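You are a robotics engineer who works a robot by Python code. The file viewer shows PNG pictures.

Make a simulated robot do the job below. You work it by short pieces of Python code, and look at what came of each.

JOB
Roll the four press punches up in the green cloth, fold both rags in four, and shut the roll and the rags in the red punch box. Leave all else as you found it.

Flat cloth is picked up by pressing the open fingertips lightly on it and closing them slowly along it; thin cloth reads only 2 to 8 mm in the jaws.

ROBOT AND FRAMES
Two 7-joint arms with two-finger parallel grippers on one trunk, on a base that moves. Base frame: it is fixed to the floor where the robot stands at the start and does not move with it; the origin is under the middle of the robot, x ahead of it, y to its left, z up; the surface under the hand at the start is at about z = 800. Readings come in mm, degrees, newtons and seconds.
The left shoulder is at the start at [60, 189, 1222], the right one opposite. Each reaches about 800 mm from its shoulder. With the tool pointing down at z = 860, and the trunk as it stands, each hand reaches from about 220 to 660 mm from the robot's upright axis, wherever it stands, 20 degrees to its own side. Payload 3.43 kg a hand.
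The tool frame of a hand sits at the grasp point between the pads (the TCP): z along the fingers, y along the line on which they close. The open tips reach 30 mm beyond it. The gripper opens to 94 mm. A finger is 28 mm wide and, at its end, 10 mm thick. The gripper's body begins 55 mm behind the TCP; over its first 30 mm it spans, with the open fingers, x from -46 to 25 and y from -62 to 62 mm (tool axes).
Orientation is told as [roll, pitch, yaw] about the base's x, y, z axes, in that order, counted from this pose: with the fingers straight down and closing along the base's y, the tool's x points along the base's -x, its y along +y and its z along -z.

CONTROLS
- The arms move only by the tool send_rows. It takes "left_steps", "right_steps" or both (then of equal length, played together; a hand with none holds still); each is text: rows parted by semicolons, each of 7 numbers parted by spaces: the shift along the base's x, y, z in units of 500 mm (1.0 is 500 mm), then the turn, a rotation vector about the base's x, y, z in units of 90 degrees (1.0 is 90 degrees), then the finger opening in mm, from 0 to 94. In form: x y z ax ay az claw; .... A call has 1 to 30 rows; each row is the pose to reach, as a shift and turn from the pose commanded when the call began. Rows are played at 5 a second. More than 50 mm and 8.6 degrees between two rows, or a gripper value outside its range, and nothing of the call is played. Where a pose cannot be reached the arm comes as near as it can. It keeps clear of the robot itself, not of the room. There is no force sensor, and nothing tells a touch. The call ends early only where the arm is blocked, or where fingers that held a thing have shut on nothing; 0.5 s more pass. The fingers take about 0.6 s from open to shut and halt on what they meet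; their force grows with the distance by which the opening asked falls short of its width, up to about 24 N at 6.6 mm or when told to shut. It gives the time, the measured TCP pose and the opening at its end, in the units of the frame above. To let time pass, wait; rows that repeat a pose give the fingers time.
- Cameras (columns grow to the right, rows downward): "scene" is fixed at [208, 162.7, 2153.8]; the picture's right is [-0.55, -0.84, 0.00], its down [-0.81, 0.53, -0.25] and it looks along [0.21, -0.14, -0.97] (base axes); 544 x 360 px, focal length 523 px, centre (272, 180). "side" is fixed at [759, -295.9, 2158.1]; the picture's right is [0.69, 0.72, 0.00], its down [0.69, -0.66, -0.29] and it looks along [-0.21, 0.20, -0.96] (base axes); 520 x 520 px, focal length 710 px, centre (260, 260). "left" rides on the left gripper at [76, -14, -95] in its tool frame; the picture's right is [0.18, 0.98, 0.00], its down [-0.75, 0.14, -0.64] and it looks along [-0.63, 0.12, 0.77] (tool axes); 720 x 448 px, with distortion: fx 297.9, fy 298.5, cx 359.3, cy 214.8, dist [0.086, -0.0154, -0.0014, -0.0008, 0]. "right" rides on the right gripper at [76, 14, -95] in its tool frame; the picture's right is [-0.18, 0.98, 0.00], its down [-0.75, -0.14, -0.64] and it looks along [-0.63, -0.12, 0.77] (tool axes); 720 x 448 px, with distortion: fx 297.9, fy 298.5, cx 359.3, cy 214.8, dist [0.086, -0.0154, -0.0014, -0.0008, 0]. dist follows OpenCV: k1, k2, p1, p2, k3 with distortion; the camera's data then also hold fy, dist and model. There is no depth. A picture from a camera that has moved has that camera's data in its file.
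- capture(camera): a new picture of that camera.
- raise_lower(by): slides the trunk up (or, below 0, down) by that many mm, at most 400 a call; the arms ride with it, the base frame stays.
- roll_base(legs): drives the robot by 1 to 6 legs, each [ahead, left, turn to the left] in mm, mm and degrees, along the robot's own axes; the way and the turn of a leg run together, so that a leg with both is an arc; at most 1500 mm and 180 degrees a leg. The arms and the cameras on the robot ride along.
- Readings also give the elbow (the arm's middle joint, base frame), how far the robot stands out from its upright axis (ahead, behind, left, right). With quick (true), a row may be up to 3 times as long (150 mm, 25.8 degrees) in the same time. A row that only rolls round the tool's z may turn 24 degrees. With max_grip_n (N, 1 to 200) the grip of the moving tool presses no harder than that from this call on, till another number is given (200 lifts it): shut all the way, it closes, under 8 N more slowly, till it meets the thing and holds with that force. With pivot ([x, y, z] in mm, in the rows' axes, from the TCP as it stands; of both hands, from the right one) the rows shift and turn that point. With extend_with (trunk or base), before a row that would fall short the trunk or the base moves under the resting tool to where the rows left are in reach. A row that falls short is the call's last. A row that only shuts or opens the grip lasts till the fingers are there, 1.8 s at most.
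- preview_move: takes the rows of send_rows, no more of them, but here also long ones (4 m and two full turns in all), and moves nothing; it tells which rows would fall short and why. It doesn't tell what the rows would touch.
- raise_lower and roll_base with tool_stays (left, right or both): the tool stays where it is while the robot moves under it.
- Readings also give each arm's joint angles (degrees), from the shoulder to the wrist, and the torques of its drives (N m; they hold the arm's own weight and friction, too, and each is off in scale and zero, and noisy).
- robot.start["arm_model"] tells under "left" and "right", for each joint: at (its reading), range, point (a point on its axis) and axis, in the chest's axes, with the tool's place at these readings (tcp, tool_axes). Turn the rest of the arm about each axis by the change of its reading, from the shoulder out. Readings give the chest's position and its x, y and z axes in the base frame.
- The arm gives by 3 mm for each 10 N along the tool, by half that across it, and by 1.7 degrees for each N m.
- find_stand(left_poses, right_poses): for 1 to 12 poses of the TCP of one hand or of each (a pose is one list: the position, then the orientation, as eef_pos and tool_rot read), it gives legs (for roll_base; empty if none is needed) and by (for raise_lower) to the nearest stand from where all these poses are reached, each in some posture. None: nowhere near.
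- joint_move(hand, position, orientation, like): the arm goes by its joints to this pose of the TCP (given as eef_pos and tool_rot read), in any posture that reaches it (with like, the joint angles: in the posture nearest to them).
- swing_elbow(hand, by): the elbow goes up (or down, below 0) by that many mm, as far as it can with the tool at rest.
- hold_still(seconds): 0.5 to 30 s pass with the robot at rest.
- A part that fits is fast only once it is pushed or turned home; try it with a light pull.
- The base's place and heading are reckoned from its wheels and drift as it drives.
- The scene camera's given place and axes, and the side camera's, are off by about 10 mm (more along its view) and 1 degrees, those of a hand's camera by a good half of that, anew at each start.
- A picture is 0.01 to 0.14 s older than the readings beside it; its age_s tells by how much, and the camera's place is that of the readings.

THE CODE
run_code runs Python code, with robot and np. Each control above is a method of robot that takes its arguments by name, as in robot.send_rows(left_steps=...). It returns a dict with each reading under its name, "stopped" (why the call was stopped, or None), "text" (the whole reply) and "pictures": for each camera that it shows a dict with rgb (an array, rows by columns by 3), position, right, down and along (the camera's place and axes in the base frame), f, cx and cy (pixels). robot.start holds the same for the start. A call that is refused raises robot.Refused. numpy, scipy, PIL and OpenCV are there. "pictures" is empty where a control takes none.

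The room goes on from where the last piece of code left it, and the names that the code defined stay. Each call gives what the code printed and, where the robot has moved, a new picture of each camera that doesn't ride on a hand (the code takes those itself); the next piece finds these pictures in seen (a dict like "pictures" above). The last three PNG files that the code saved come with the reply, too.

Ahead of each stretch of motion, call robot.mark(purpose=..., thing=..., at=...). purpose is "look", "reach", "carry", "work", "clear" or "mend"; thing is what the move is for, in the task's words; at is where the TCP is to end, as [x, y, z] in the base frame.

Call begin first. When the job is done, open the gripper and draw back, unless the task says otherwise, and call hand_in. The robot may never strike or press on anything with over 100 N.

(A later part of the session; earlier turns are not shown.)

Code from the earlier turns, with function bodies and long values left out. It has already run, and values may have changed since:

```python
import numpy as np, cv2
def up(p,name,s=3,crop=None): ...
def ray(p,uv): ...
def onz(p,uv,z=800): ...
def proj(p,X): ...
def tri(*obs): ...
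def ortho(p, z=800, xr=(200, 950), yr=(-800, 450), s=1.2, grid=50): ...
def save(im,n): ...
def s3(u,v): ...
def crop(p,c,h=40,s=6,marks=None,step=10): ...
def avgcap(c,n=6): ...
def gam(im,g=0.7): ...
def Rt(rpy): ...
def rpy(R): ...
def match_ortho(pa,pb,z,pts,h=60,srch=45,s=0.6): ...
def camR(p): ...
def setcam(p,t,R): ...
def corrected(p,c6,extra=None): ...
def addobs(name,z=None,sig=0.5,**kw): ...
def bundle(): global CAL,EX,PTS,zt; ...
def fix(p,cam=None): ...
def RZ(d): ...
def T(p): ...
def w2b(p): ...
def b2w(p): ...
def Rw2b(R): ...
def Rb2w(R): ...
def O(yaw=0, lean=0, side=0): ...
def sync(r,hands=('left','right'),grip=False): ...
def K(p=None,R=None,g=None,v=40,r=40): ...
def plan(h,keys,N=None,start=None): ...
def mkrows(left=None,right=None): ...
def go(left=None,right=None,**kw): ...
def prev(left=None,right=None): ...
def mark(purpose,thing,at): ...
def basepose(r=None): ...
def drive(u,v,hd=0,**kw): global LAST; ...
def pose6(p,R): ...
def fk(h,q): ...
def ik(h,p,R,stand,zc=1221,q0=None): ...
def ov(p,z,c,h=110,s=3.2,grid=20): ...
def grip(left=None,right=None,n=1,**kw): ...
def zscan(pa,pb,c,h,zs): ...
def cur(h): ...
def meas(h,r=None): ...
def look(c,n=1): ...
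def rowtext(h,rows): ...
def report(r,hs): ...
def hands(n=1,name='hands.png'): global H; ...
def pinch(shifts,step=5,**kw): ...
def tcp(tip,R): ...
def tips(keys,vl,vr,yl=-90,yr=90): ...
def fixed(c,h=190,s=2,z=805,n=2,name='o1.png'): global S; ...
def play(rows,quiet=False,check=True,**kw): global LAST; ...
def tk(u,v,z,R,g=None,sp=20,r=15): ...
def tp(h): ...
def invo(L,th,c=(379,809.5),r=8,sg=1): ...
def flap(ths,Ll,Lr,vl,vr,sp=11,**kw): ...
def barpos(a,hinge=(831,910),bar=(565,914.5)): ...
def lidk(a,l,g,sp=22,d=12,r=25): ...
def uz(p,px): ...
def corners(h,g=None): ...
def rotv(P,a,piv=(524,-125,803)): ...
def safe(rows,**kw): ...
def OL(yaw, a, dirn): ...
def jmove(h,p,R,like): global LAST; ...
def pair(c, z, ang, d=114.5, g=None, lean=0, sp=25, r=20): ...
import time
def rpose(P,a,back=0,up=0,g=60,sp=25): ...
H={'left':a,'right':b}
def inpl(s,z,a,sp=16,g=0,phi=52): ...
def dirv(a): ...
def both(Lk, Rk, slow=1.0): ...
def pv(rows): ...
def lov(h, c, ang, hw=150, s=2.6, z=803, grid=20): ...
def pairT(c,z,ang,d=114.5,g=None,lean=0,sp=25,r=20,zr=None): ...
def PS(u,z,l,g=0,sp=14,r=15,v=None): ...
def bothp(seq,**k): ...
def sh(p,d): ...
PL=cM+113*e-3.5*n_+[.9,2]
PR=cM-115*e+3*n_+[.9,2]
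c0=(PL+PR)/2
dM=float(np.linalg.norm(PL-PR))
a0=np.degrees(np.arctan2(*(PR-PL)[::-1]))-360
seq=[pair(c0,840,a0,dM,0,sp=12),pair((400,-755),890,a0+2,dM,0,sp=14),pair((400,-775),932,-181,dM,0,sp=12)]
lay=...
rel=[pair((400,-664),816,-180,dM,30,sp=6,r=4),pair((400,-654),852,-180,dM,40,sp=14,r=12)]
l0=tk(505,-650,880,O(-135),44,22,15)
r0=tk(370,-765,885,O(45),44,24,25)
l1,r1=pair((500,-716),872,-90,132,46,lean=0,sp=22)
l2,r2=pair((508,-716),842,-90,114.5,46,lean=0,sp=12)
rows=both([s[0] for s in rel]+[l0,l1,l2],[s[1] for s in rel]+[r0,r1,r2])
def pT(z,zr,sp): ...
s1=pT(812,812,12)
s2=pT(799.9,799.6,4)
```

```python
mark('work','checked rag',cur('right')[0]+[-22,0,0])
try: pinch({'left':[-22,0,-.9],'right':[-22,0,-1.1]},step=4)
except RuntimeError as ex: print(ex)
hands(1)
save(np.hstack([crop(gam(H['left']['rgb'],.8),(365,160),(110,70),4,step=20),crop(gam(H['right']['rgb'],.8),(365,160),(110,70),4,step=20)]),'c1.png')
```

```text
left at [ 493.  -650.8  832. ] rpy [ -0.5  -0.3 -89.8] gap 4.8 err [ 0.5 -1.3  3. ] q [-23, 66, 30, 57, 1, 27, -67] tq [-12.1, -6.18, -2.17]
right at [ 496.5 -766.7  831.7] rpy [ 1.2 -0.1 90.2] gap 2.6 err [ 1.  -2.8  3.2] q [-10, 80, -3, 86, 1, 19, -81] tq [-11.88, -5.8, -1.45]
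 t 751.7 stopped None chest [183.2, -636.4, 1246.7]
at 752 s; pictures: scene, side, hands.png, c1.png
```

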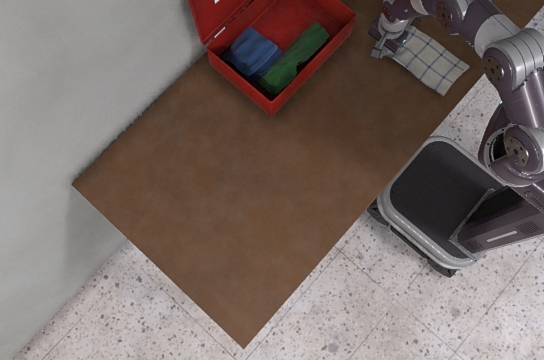

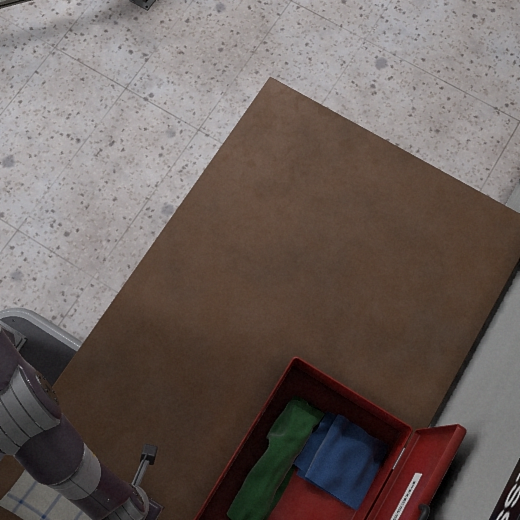

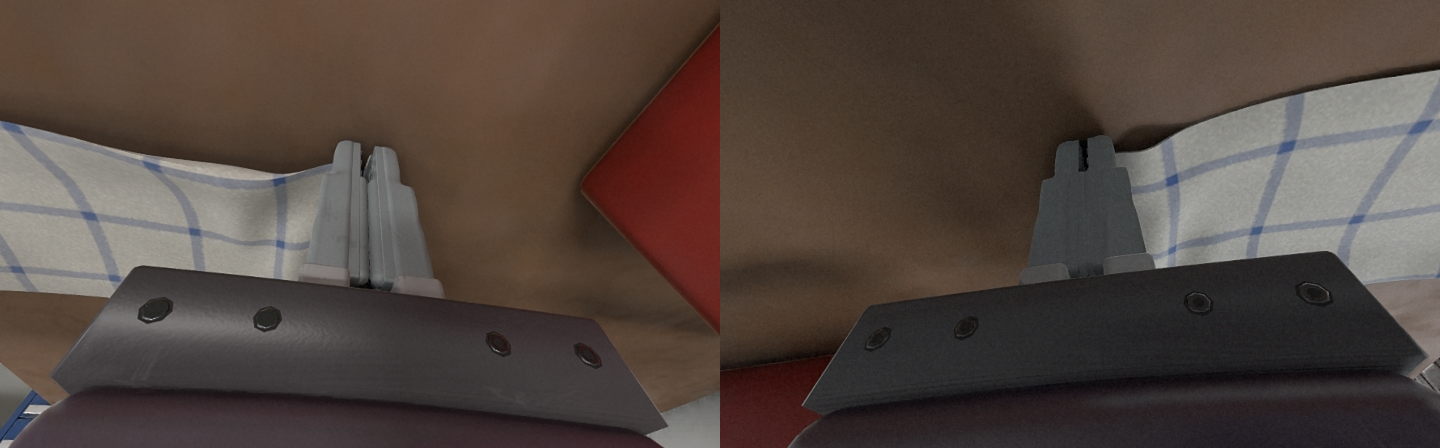

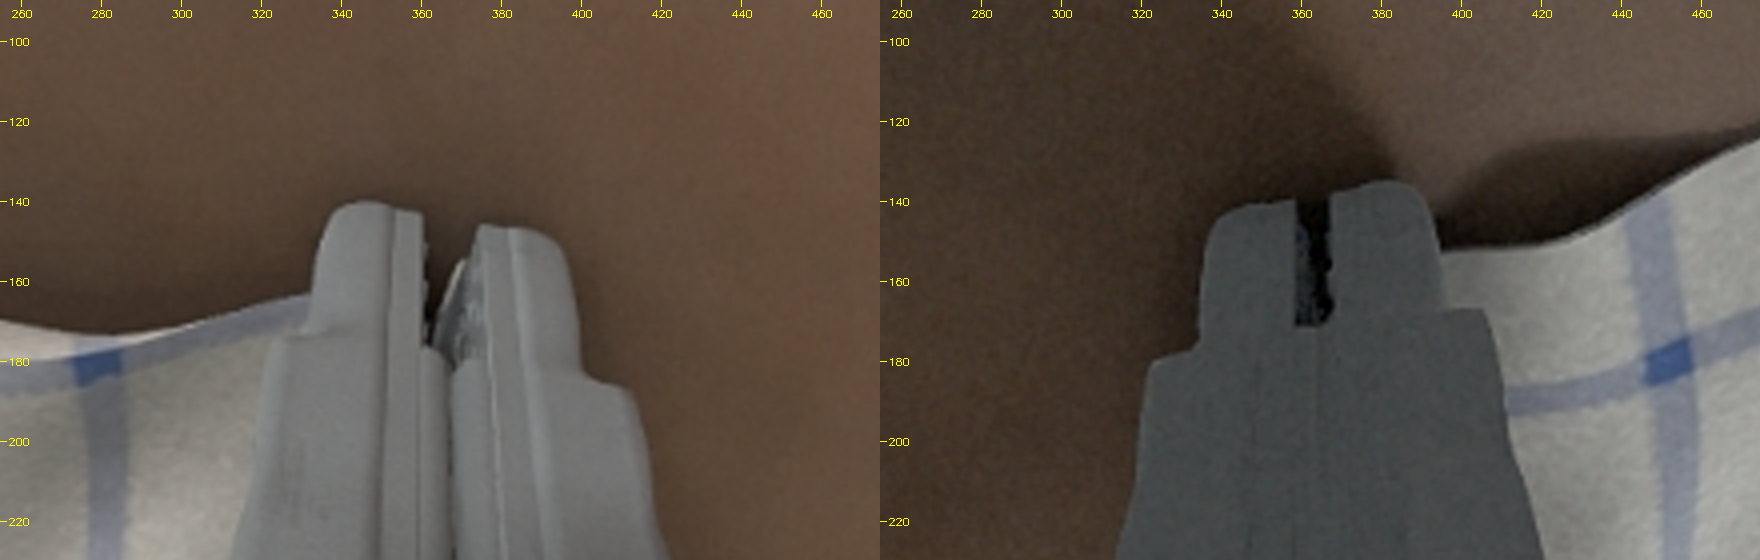

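```python
seq=[pair((493,-706.7),815,-90,114.5,0,0,sp=6,r=4),pair((478,-706.7),875,-90,114.5,0,0,sp=12)]
mark('carry','checked rag',seq[-1][1]['p'])
safe(bothp(seq))
hands(2)
save(np.hstack([crop(gam(H['left']['rgb'],.8),(335,160),(110,70),4,step=20),crop(gam(H['right']['rgb'],.7),(405,140),(110,70),4,step=20)]),'c1.png')
```

```text
left at [ 476.8 -650.7  905.4] rpy [  0.2   0.1 -90.1] gap 4.8 err [-1.2 -1.3  0.4] q [-24, 49, 34, 70, 0, 27, -65] tq [-13.97, -9.57, -3.71]
right at [ 476.8 -767.3  906.2] rpy [ 0.4  0.1 90.4] gap 2.6 err [-1.2 -3.4  1.2] q [-11, 64, -1, 100, 0, 17, -80] tq [-14.03, -7.78, -2.64]
 t 754.3 stopped None chest [183.9, -636.7, 1246.6]
at 755 s; pictures: scene, side, hands.png, c1.png
```

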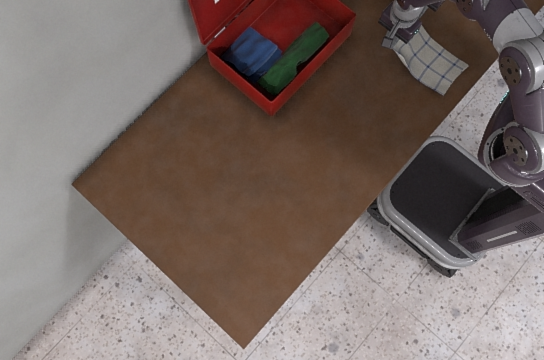

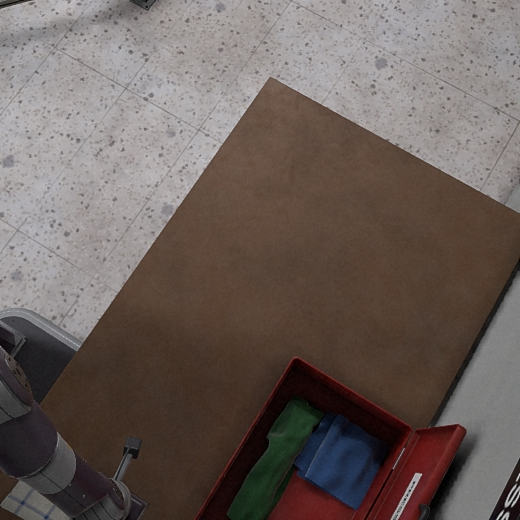

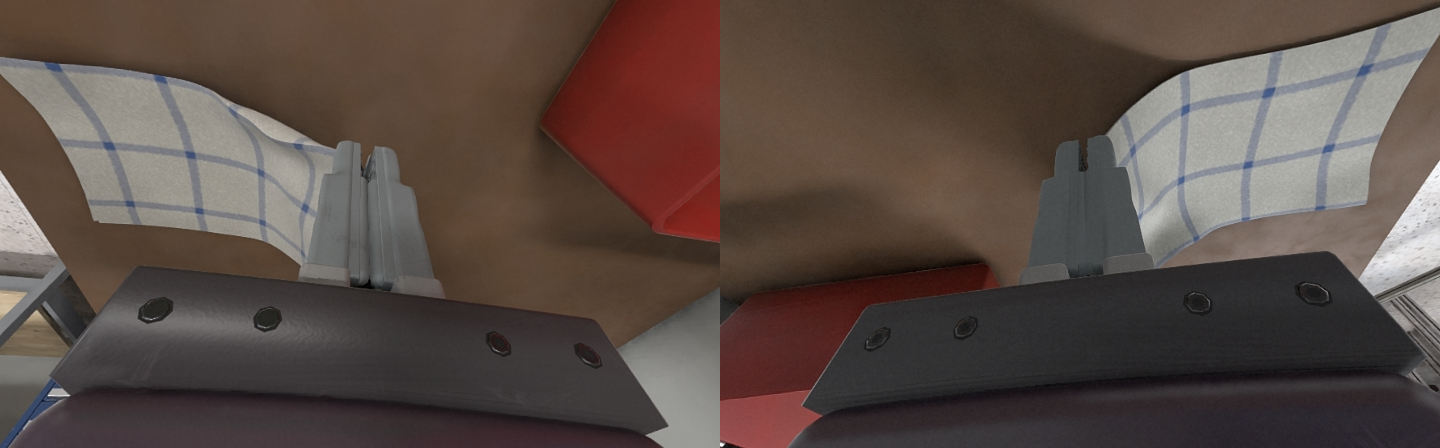

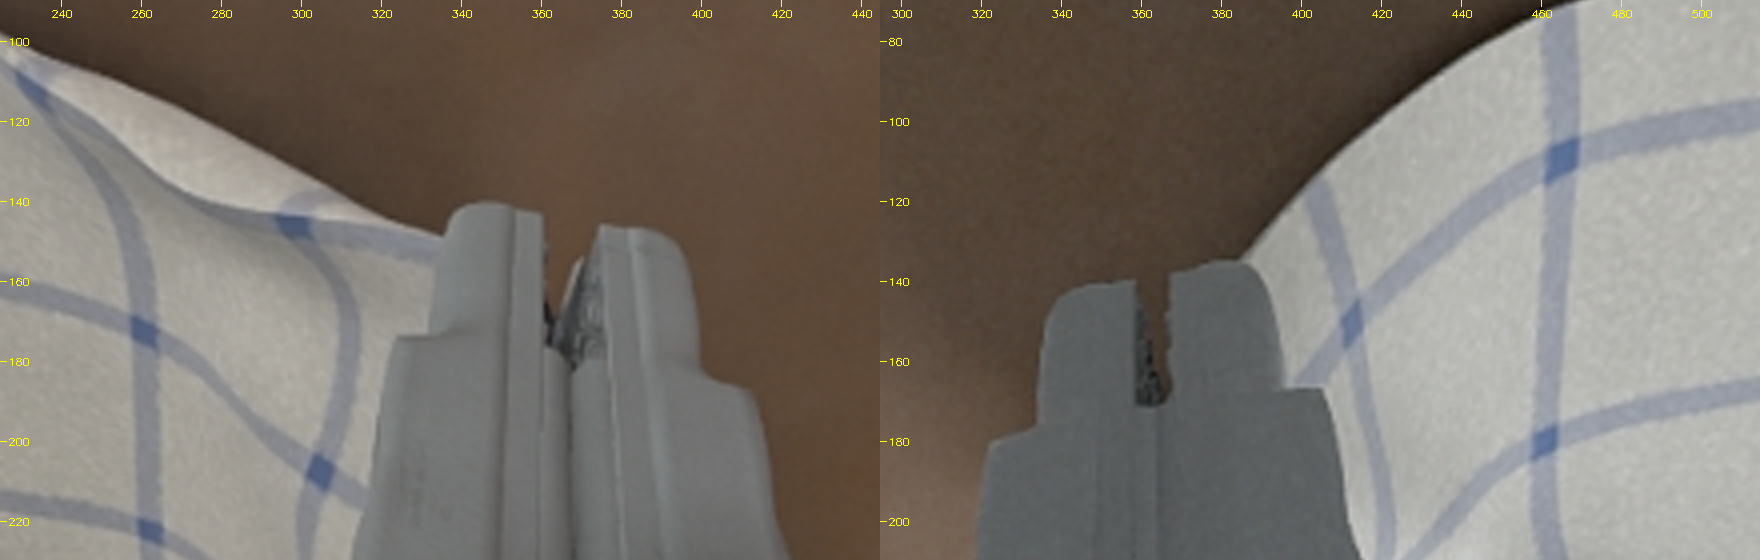

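```python
seq=[pair((440,-705),960,-90,114.5,0,0,sp=18),pair((430,-695),1040,-90,114.5,0,4,sp=18),pair((470,-672),1110,-90,114.5,0,12,sp=16),pair((505,-652),1150,-90,114.5,0,16,sp=12)]
rows=bothp(seq);pv(rows)
mark('carry','checked rag',seq[-1][1]['p'])
safe(rows)
hands(1);sc=look('scene')
save(np.hstack([crop(gam(H['left']['rgb'],.8),(330,110),(80,90),4,step=10),crop(gam(H['right']['rgb'],.7),(400,110),(70,90),4,step=10),crop(gam(sc['rgb'],.7),(400,35),(40,45),8,step=10)]),'c1.png')
```

```text
21 rows: every row is in reach
[114, 114, 114, 114, 114, 114, 114, 114, 114, 114, 114, 114, 114, 114, 114, 114, 114, 114, 114, 114, 114]
left at [ 496.  -596.1 1178.9] rpy [ 16.    0.2 -90. ] gap 4.8 err [-0.7 -1.4  0.1] q [-19, 9, 27, 92, -9, 38, -64] tq [-10.84, -9.11, -5.09]
right at [ 496.  -712.1 1180.3] rpy [-15.6   0.1  90.5] gap 2.6 err [-0.7 -2.9  1.5] q [-20, 29, -9, 112, -9, 34, -64] tq [-10.76, -7.21, -5.13]
 t 759.5 stopped None chest [183.0, -636.3, 1246.5]
at 760 s; pictures: scene, side, hands.png, c1.png
```

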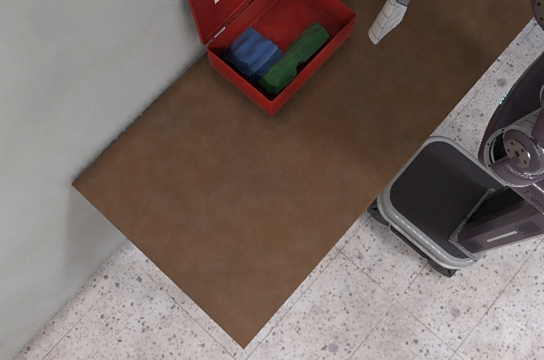

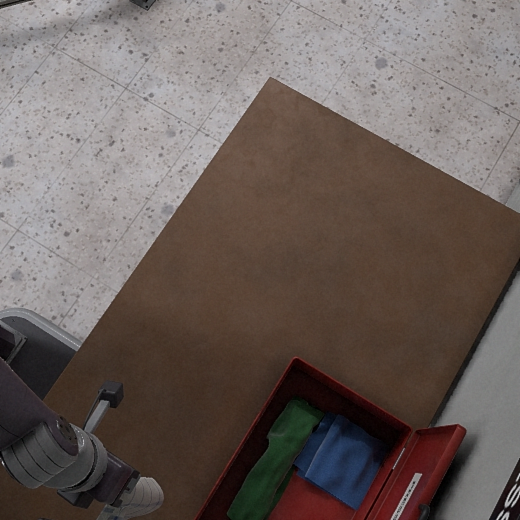

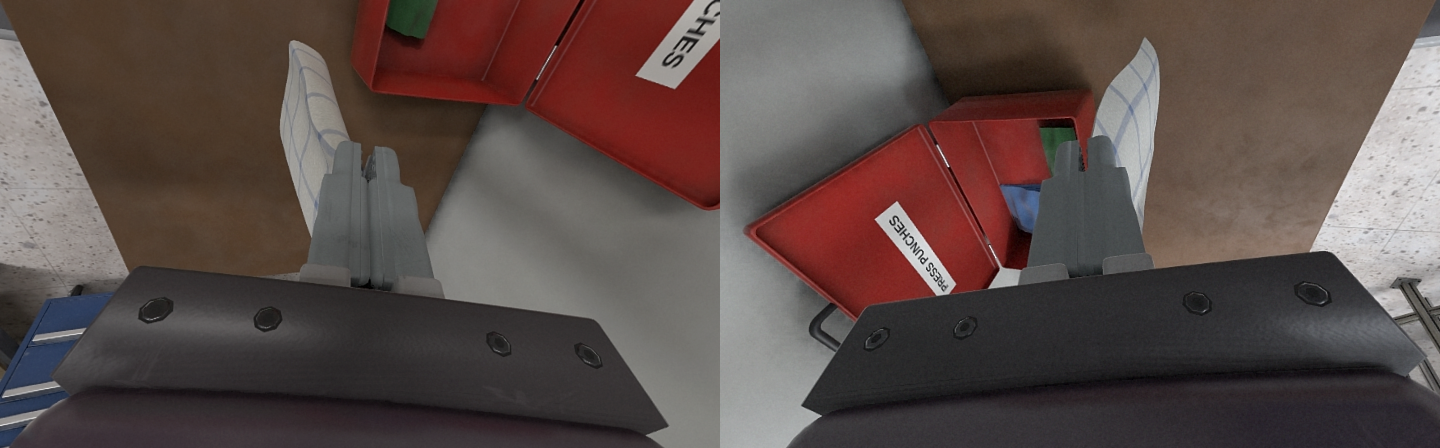

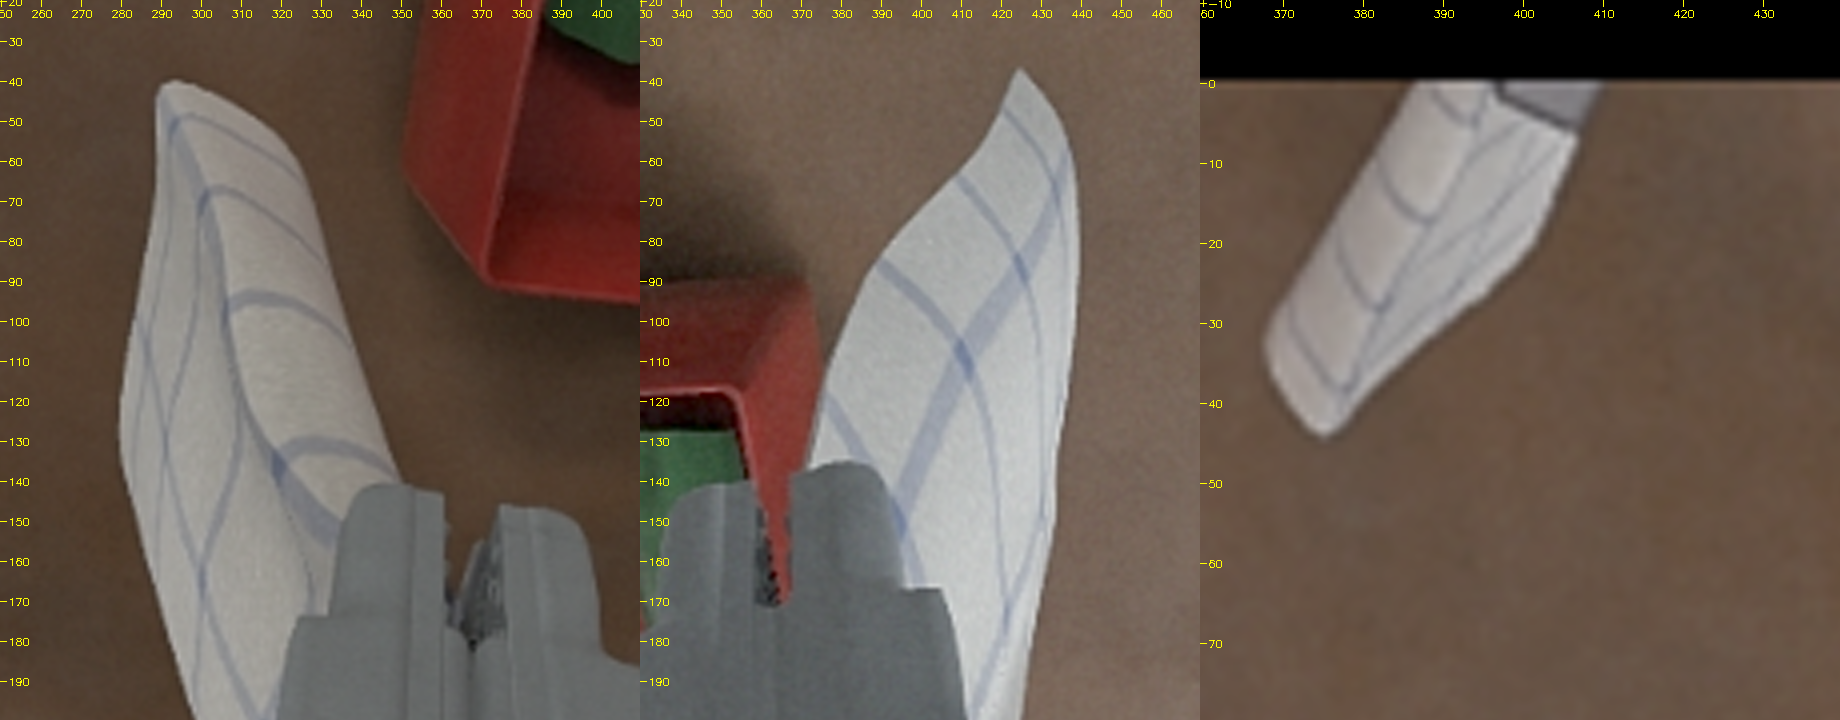

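```python
L=H['left'];R_=H['right']
print(tri((L,(291,40)),(sh(sc,(-2,-17)),(376,44))),tri((L,(280,130)),(R_,(425,37))))
mark('carry','checked rag',[632,-588,1180])
drive(148,-530)
hands(2);L=H['left'];R_=H['right']
save(np.hstack([gam(ortho(L,908,(520,920),(-680,-240),2,20),.8),gam(ortho(R_,908,(520,920),(-680,-240),2,20),.8)]),'o1.png')
save(np.hstack([gam(ortho(L,812,(520,920),(-680,-240),2,20),.8),gam(ortho(R_,812,(520,920),(-680,-240),2,20),.8)]),'o2.png')
```

```text
(array([ 495.8, -596.9,  919.1]), [1.3, 1.3]) (array([ 498.7, -707.4,  887.3]), [9.3, 9.3])
base (array([ 148.8, -527.2]), np.float64(-0.25)) None
left at [ 626.1 -470.4 1180.9] rpy [ 16.2   0.3 -89.7] gap 4.5 err [0. 0. 0.] q [-19, 9, 27, 92, -9, 38, -63] tq [-10.31, -9.5, -5.56]
right at [ 627.  -586.4 1181.2] rpy [-15.7   0.   90.8] gap 2.6 err [0. 0. 0.] q [-20, 28, -9, 112, -9, 34, -64] tq [-10.4, -7.75, -4.92]
 t 761.9 stopped None chest [277.5, -483.3, 1246.7]
at 762 s; pictures: scene, side, hands.png, o1.png, o2.png
```

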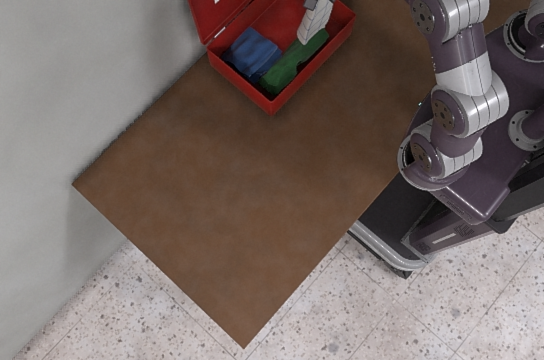

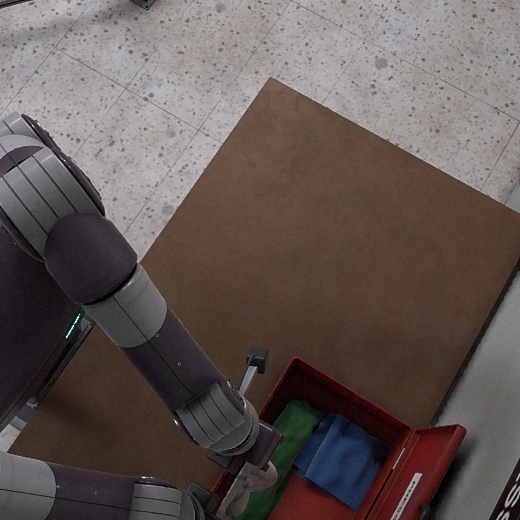

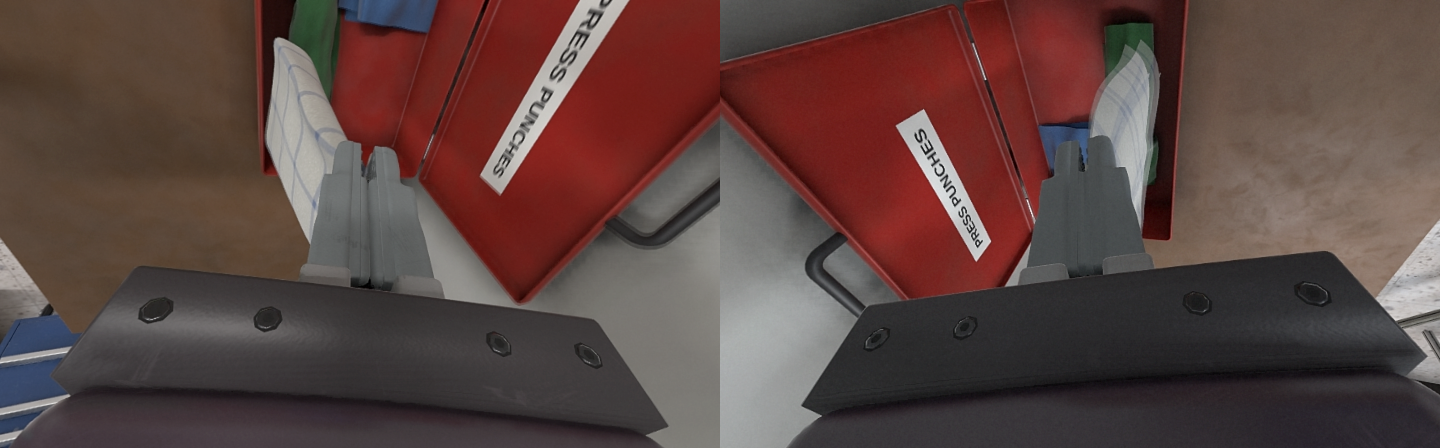

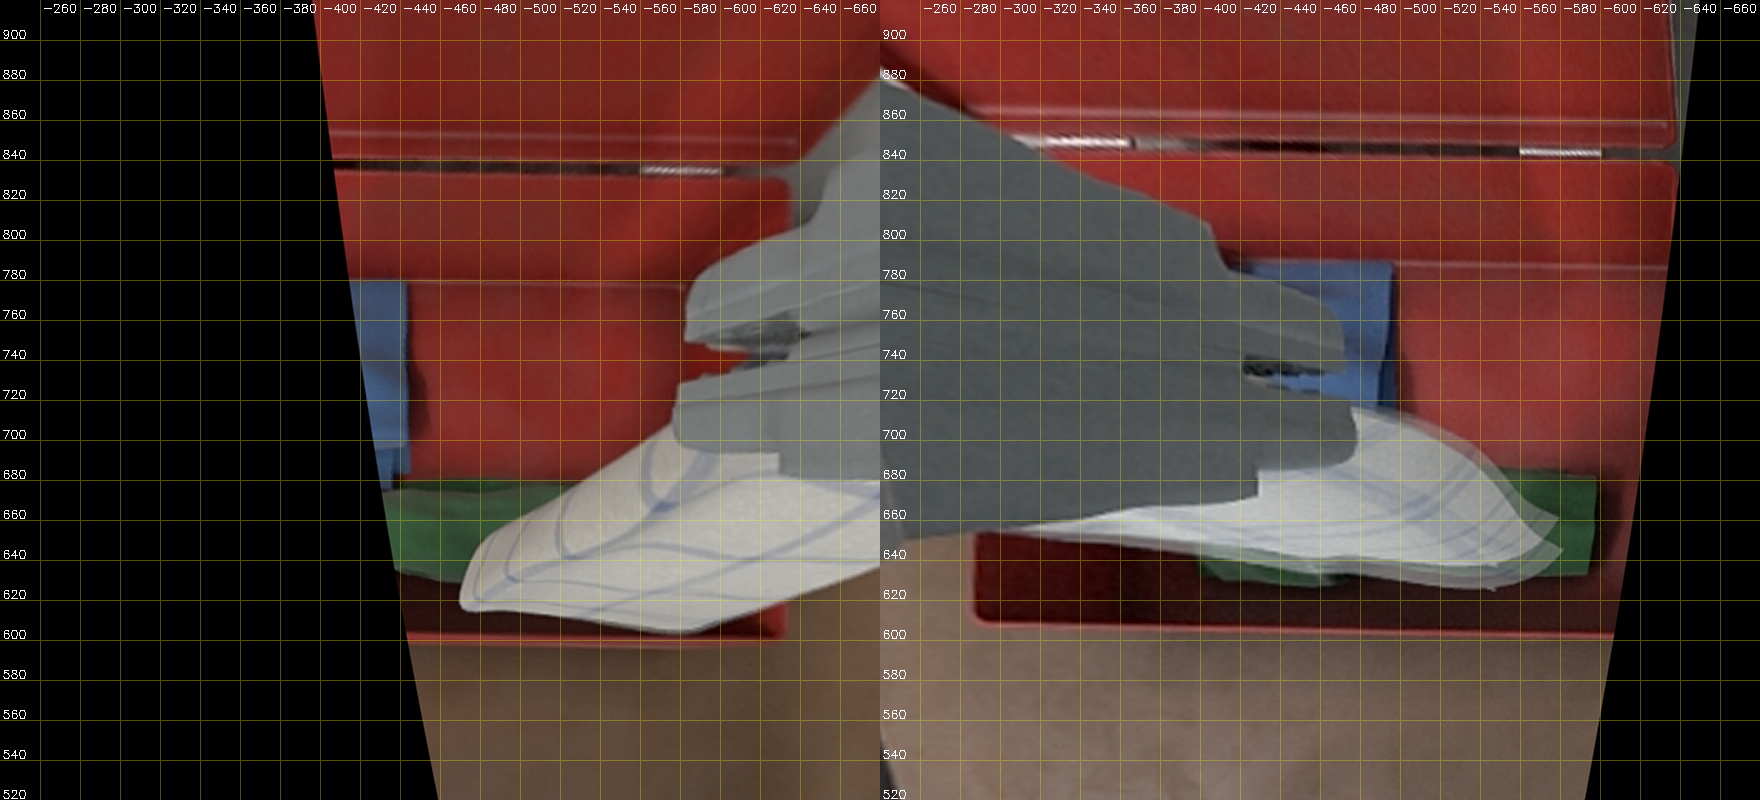

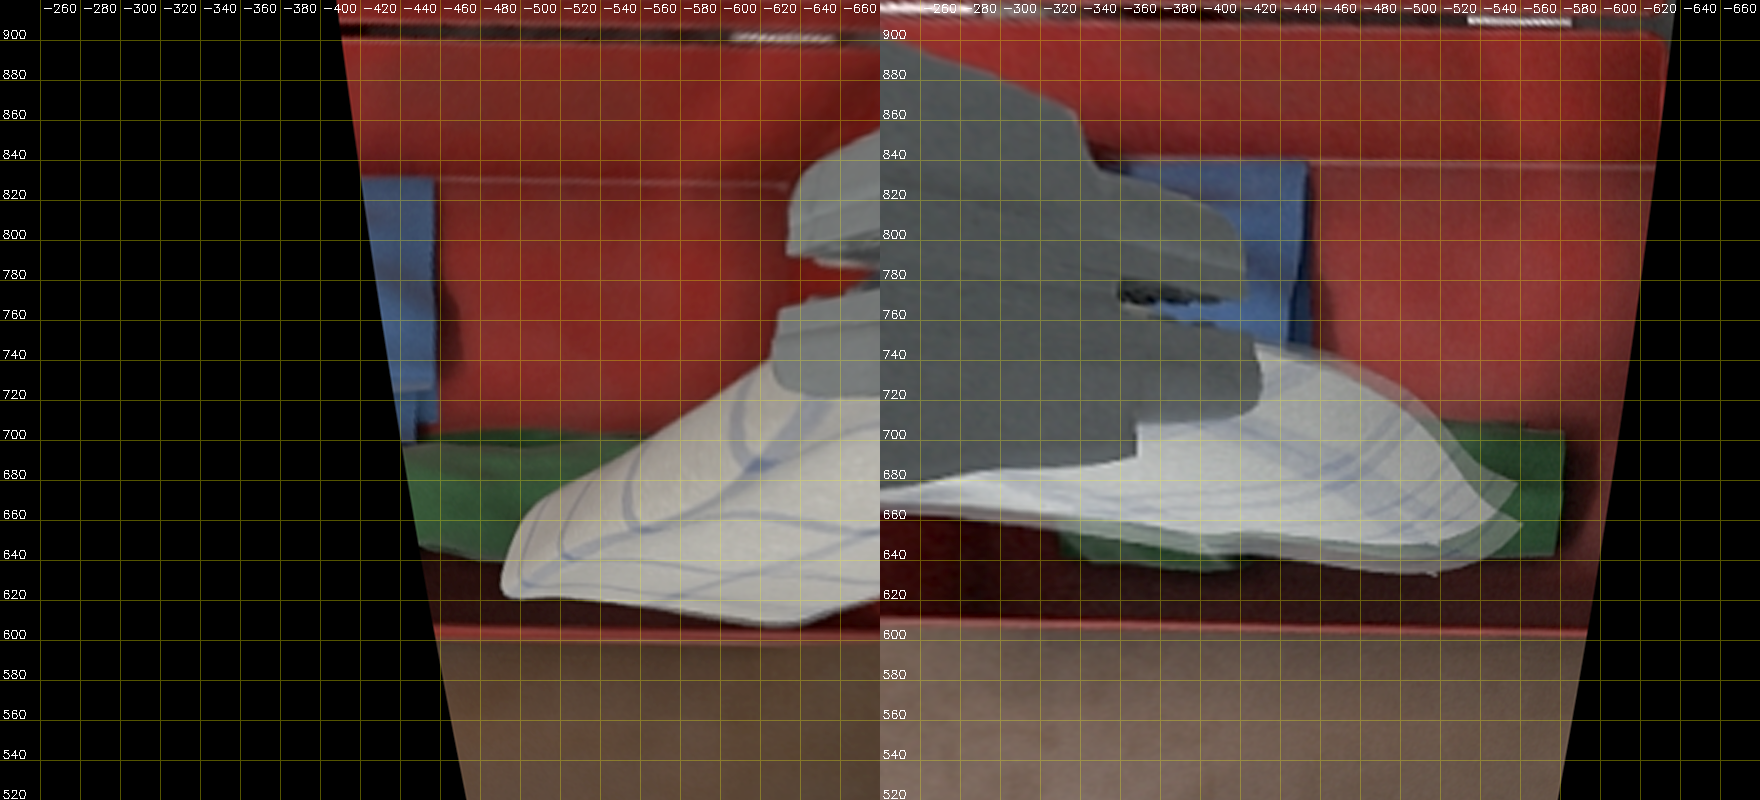

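```python
time.sleep(2.5)
vS=-530
def PS(u,z,l,g=0,sp=14,r=15,v=None): return pair((u,vS if v is None else v),z,-90,116,g,l,sp,r)
seq=[PS(665,1088,13,sp=11,r=8),PS(682,1064,13,sp=8,r=10),PS(720,1043,14,sp=10),PS(762,1010,17,sp=11),PS(800,966,21,sp=11)]
rows=bothp(seq);pv(bothp(seq+[PS(803,902,21),PS(780,855,17),PS(744,824,13)]))
mark('carry','checked rag',seq[-1][1]['p'])
safe(rows)
hands(1);L=H['left'];R_=H['right']
save(np.hstack([gam(ortho(L,812,(600,900),(-680,-380),3,20),.8),gam(ortho(R_,812,(600,900),(-680,-380),3,20),.8)]),'o1.png')
```

```text
37 rows: every row is in reach
[116, 116, 116, 116, 116, 116, 116, 116, 116, 116, 116, 116, 116, 116, 116, 116, 116, 116, 116, 116, 116, 116, 116, 116, 116, 116, 116, 116, 116, 116, 116, 116, 116, 116, 116, 116, 116]
left at [ 792.2 -469.5  992.4] rpy [ 20.8  -0.2 -90.2] gap 4.5 err [ 2.9  2.5 -1.6] q [-14, 56, 21, 54, -10, 29, -68] tq [-17.78, -11.16, -5.62]
right at [ 792.3 -585.   992.3] rpy [-20.9   0.1  90.2] gap 2.2 err [ 3.   3.  -1.7] q [-14, 70, -7, 71, -12, 26, -66] tq [-17.25, -9.81, -4.74]
 t 771.2 stopped None chest [281.4, -479.7, 1246.6]
at 771 s; pictures: scene, side, hands.png, o1.png
```

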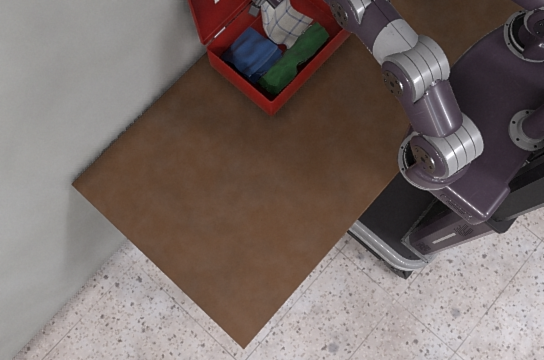

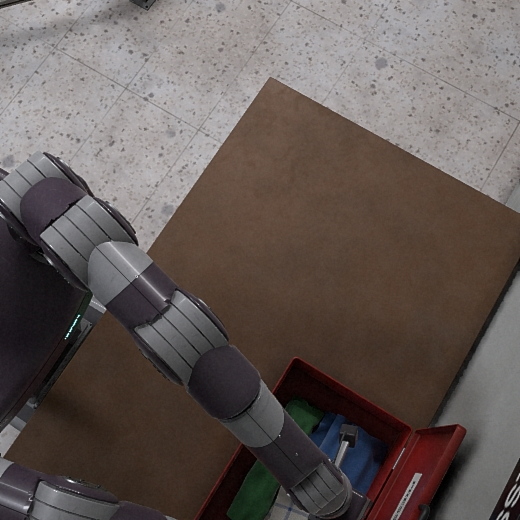

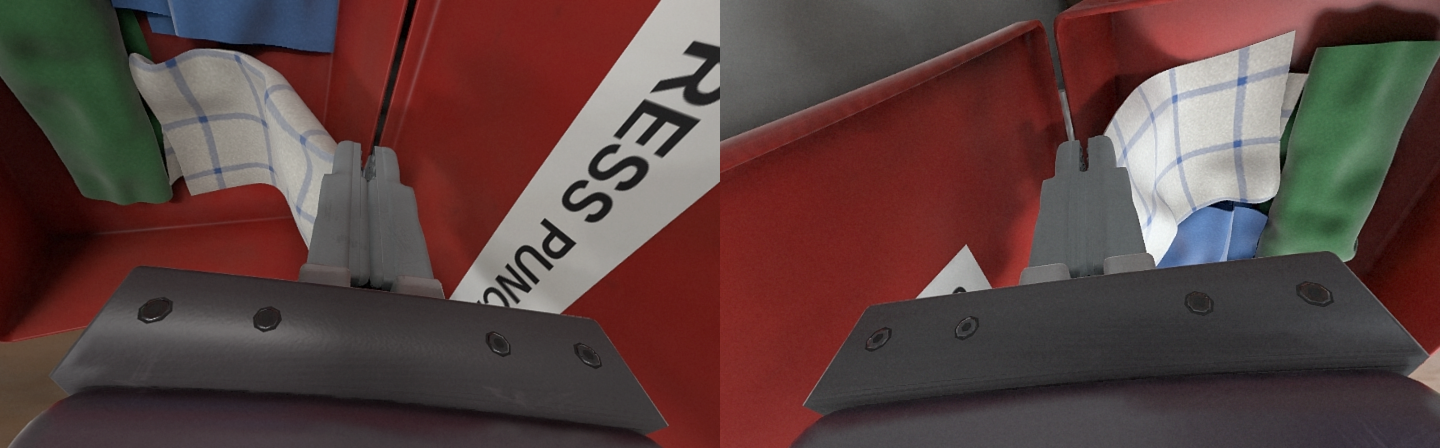

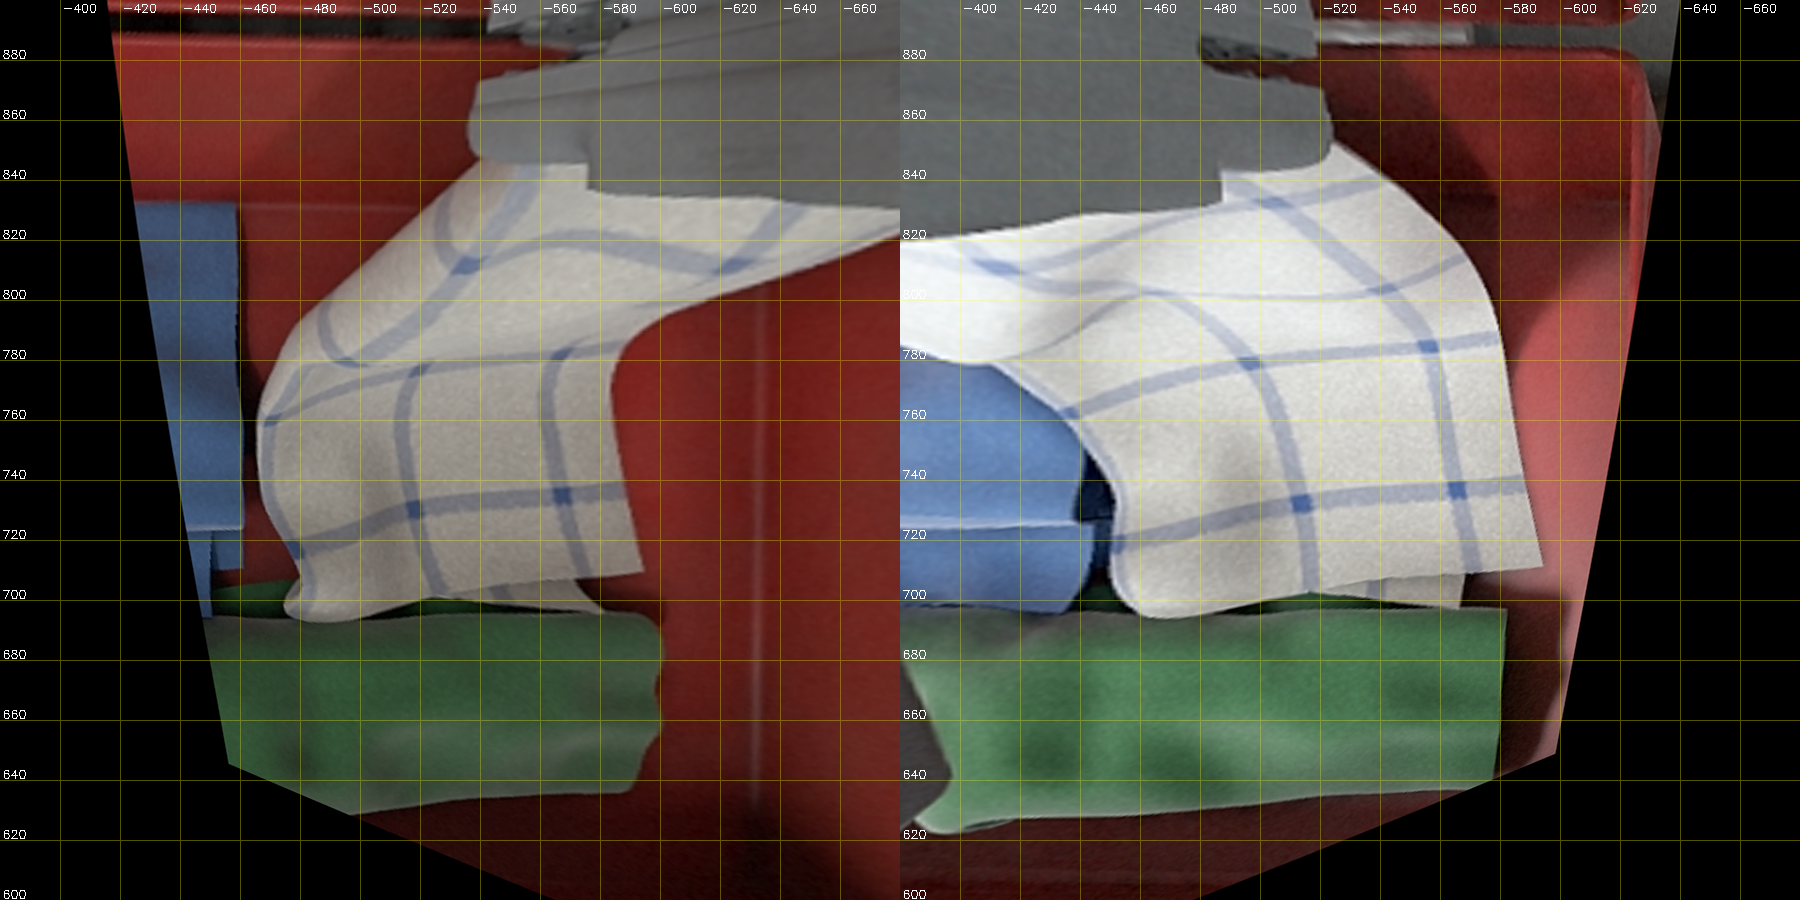

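```python
vS=-531
seq=[PS(803,908,21,sp=12),PS(782,860,17,sp=11),PS(743,828,13,sp=9)]
rows=bothp(seq);pv(rows)
mark('work','checked rag',seq[-1][1]['p'])
safe(rows)
hands(1);L=H['left'];R_=H['right']
save(np.hstack([gam(ortho(L,818,(600,900),(-680,-380),3,20),.8),gam(ortho(R_,818,(600,900),(-680,-380),3,20),.8)]),'o1.png')
```

```text
16 rows: every row is in reach
[116, 116, 116, 116, 116, 116, 116, 116, 116, 116, 116, 116, 116, 116, 116, 116]
left at [ 738.8 -470.9  855.5] rpy [ 12.9  -0.2 -90. ] gap 4.5 err [ 2.5  2.1 -1.7] q [-15, 71, 23, 49, -8, 24, -68] tq [-16.87, -10.09, -4.61]
right at [ 739.  -586.3  855.6] rpy [-12.9   0.1  90.3] gap 2.6 err [ 2.7  2.7 -1.6] q [-15, 83, -2, 65, -9, 22, -67] tq [-17.16, -9.15, -3.88]
 t 775.3 stopped None chest [281.3, -479.8, 1246.6]
at 775 s; pictures: scene, side, hands.png, o1.png
```

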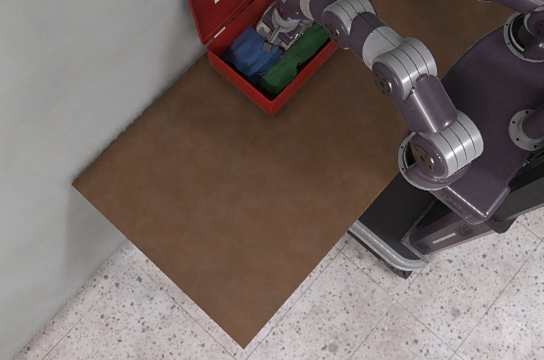

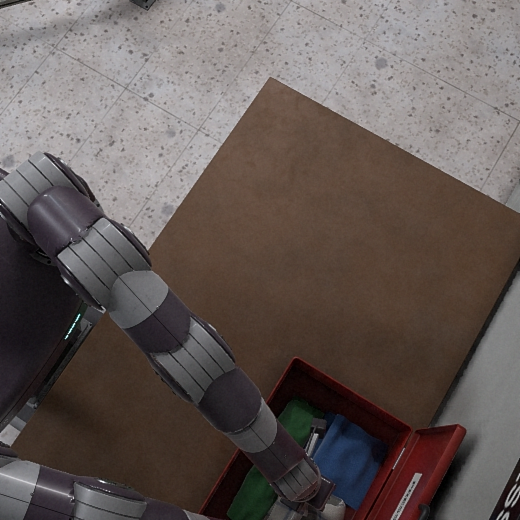

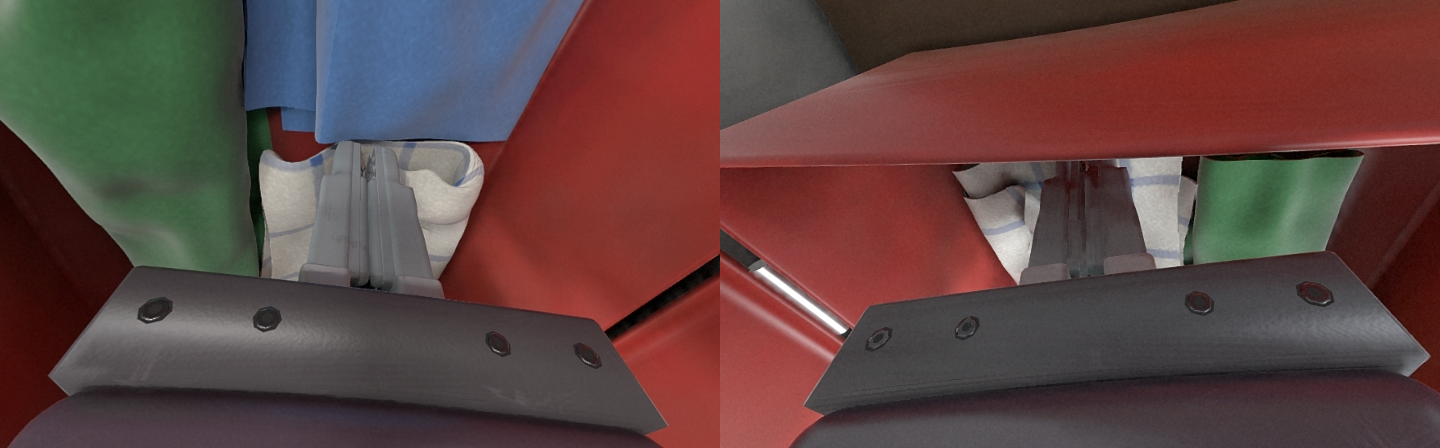

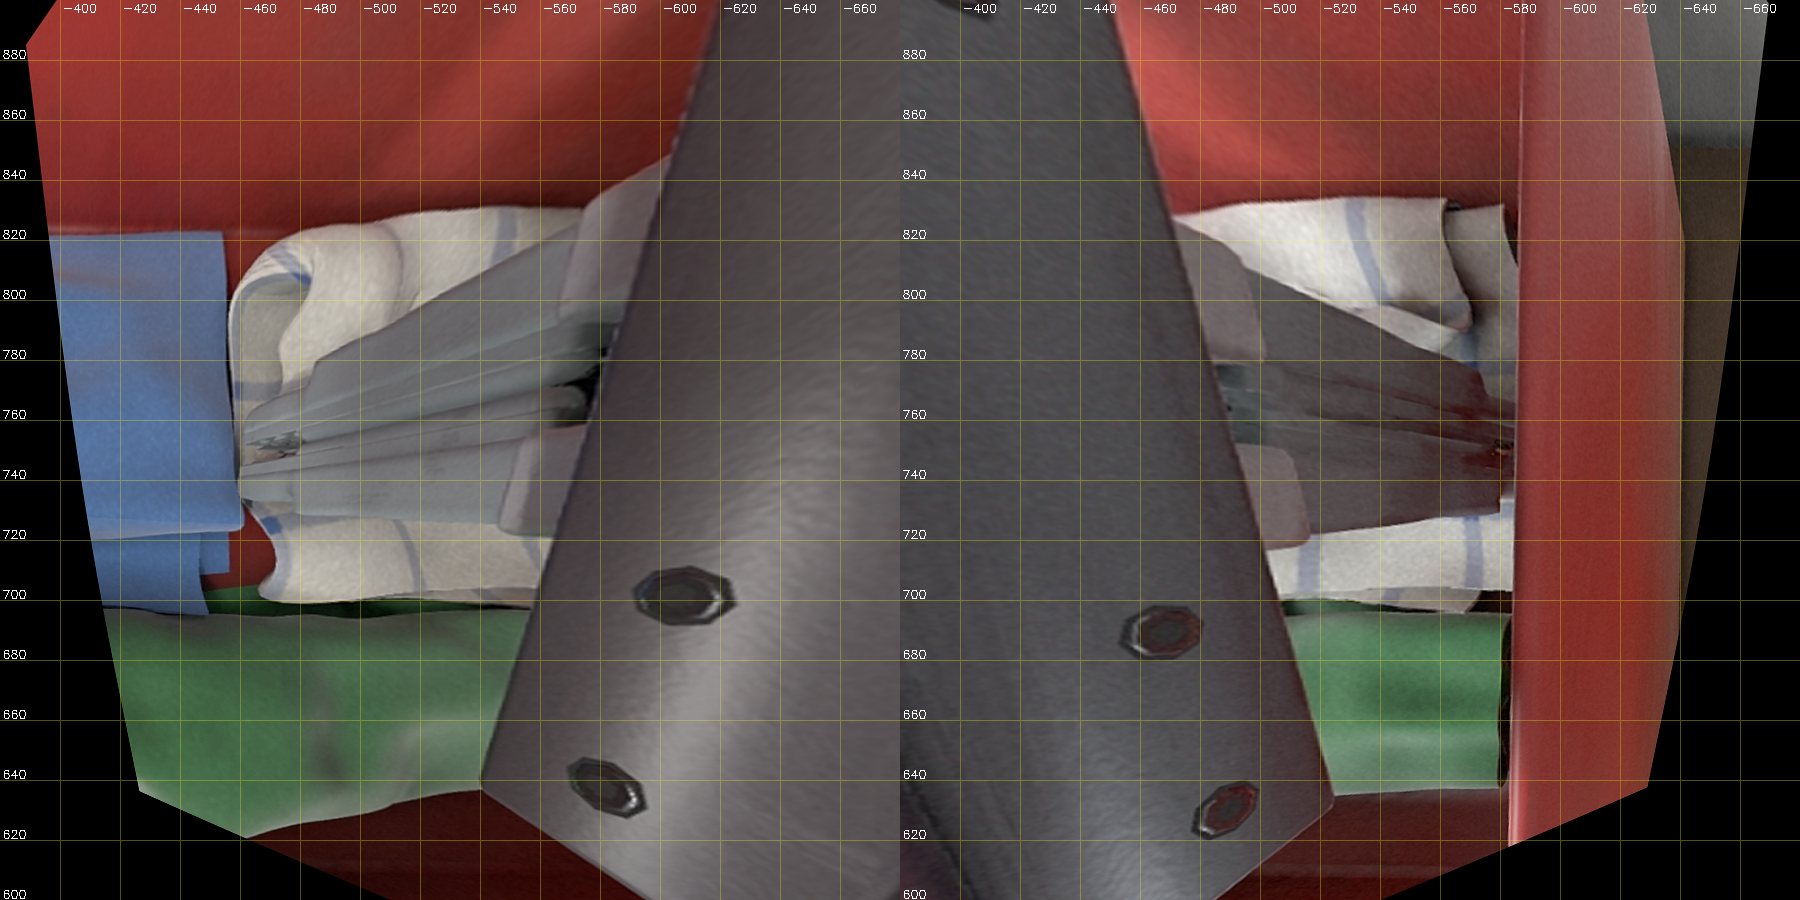

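```python
seq=[PS(729,827,12,0,sp=6,r=2),PS(727,830,12,28,sp=4,r=3),PS(716,862,11,38,sp=12),PS(680,950,10,44,sp=22)]
rows=bothp(seq);pv(rows)
mark('clear','checked rag',seq[-1][1]['p'])
safe(rows)
hands(2);L=H['left'];R_=H['right']
save(np.hstack([gam(ortho(L,818,(600,900),(-680,-380),3,20),.8),gam(ortho(R_,818,(600,900),(-680,-380),3,20),.8)]),'o1.png')
save(np.hstack([crop(gam(L['rgb'],.7),(395,125),(85,110),4.4,step=10),crop(gam(R_['rgb'],.7),(325,145),(85,110),4.4,step=10)]),'c1.png')
```

```text
12 rows: every row is in reach
[116, 116, 116, 116, 116, 116, 116, 116, 116, 116, 116, 116]
left at [ 677.2 -470.9  978.3] rpy [ 10.   -0.2 -90. ] gap 43.5 err [ 2.4  2.1 -1.2] q [-17, 41, 31, 74, -7, 25, -67] tq [-14.06, -10.38, -4.95]
right at [ 677.4 -586.8  977.7] rpy [-9.9 -0.1 89.9] gap 42.2 err [ 2.7  2.2 -1.8] q [-17, 55, 3, 92, -8, 21, -66] tq [-15.15, -8.56, -3.65]
 t 778.2 stopped None chest [280.6, -479.9, 1246.6]
at 778 s; pictures: scene, side, hands.png, o1.png, c1.png
```

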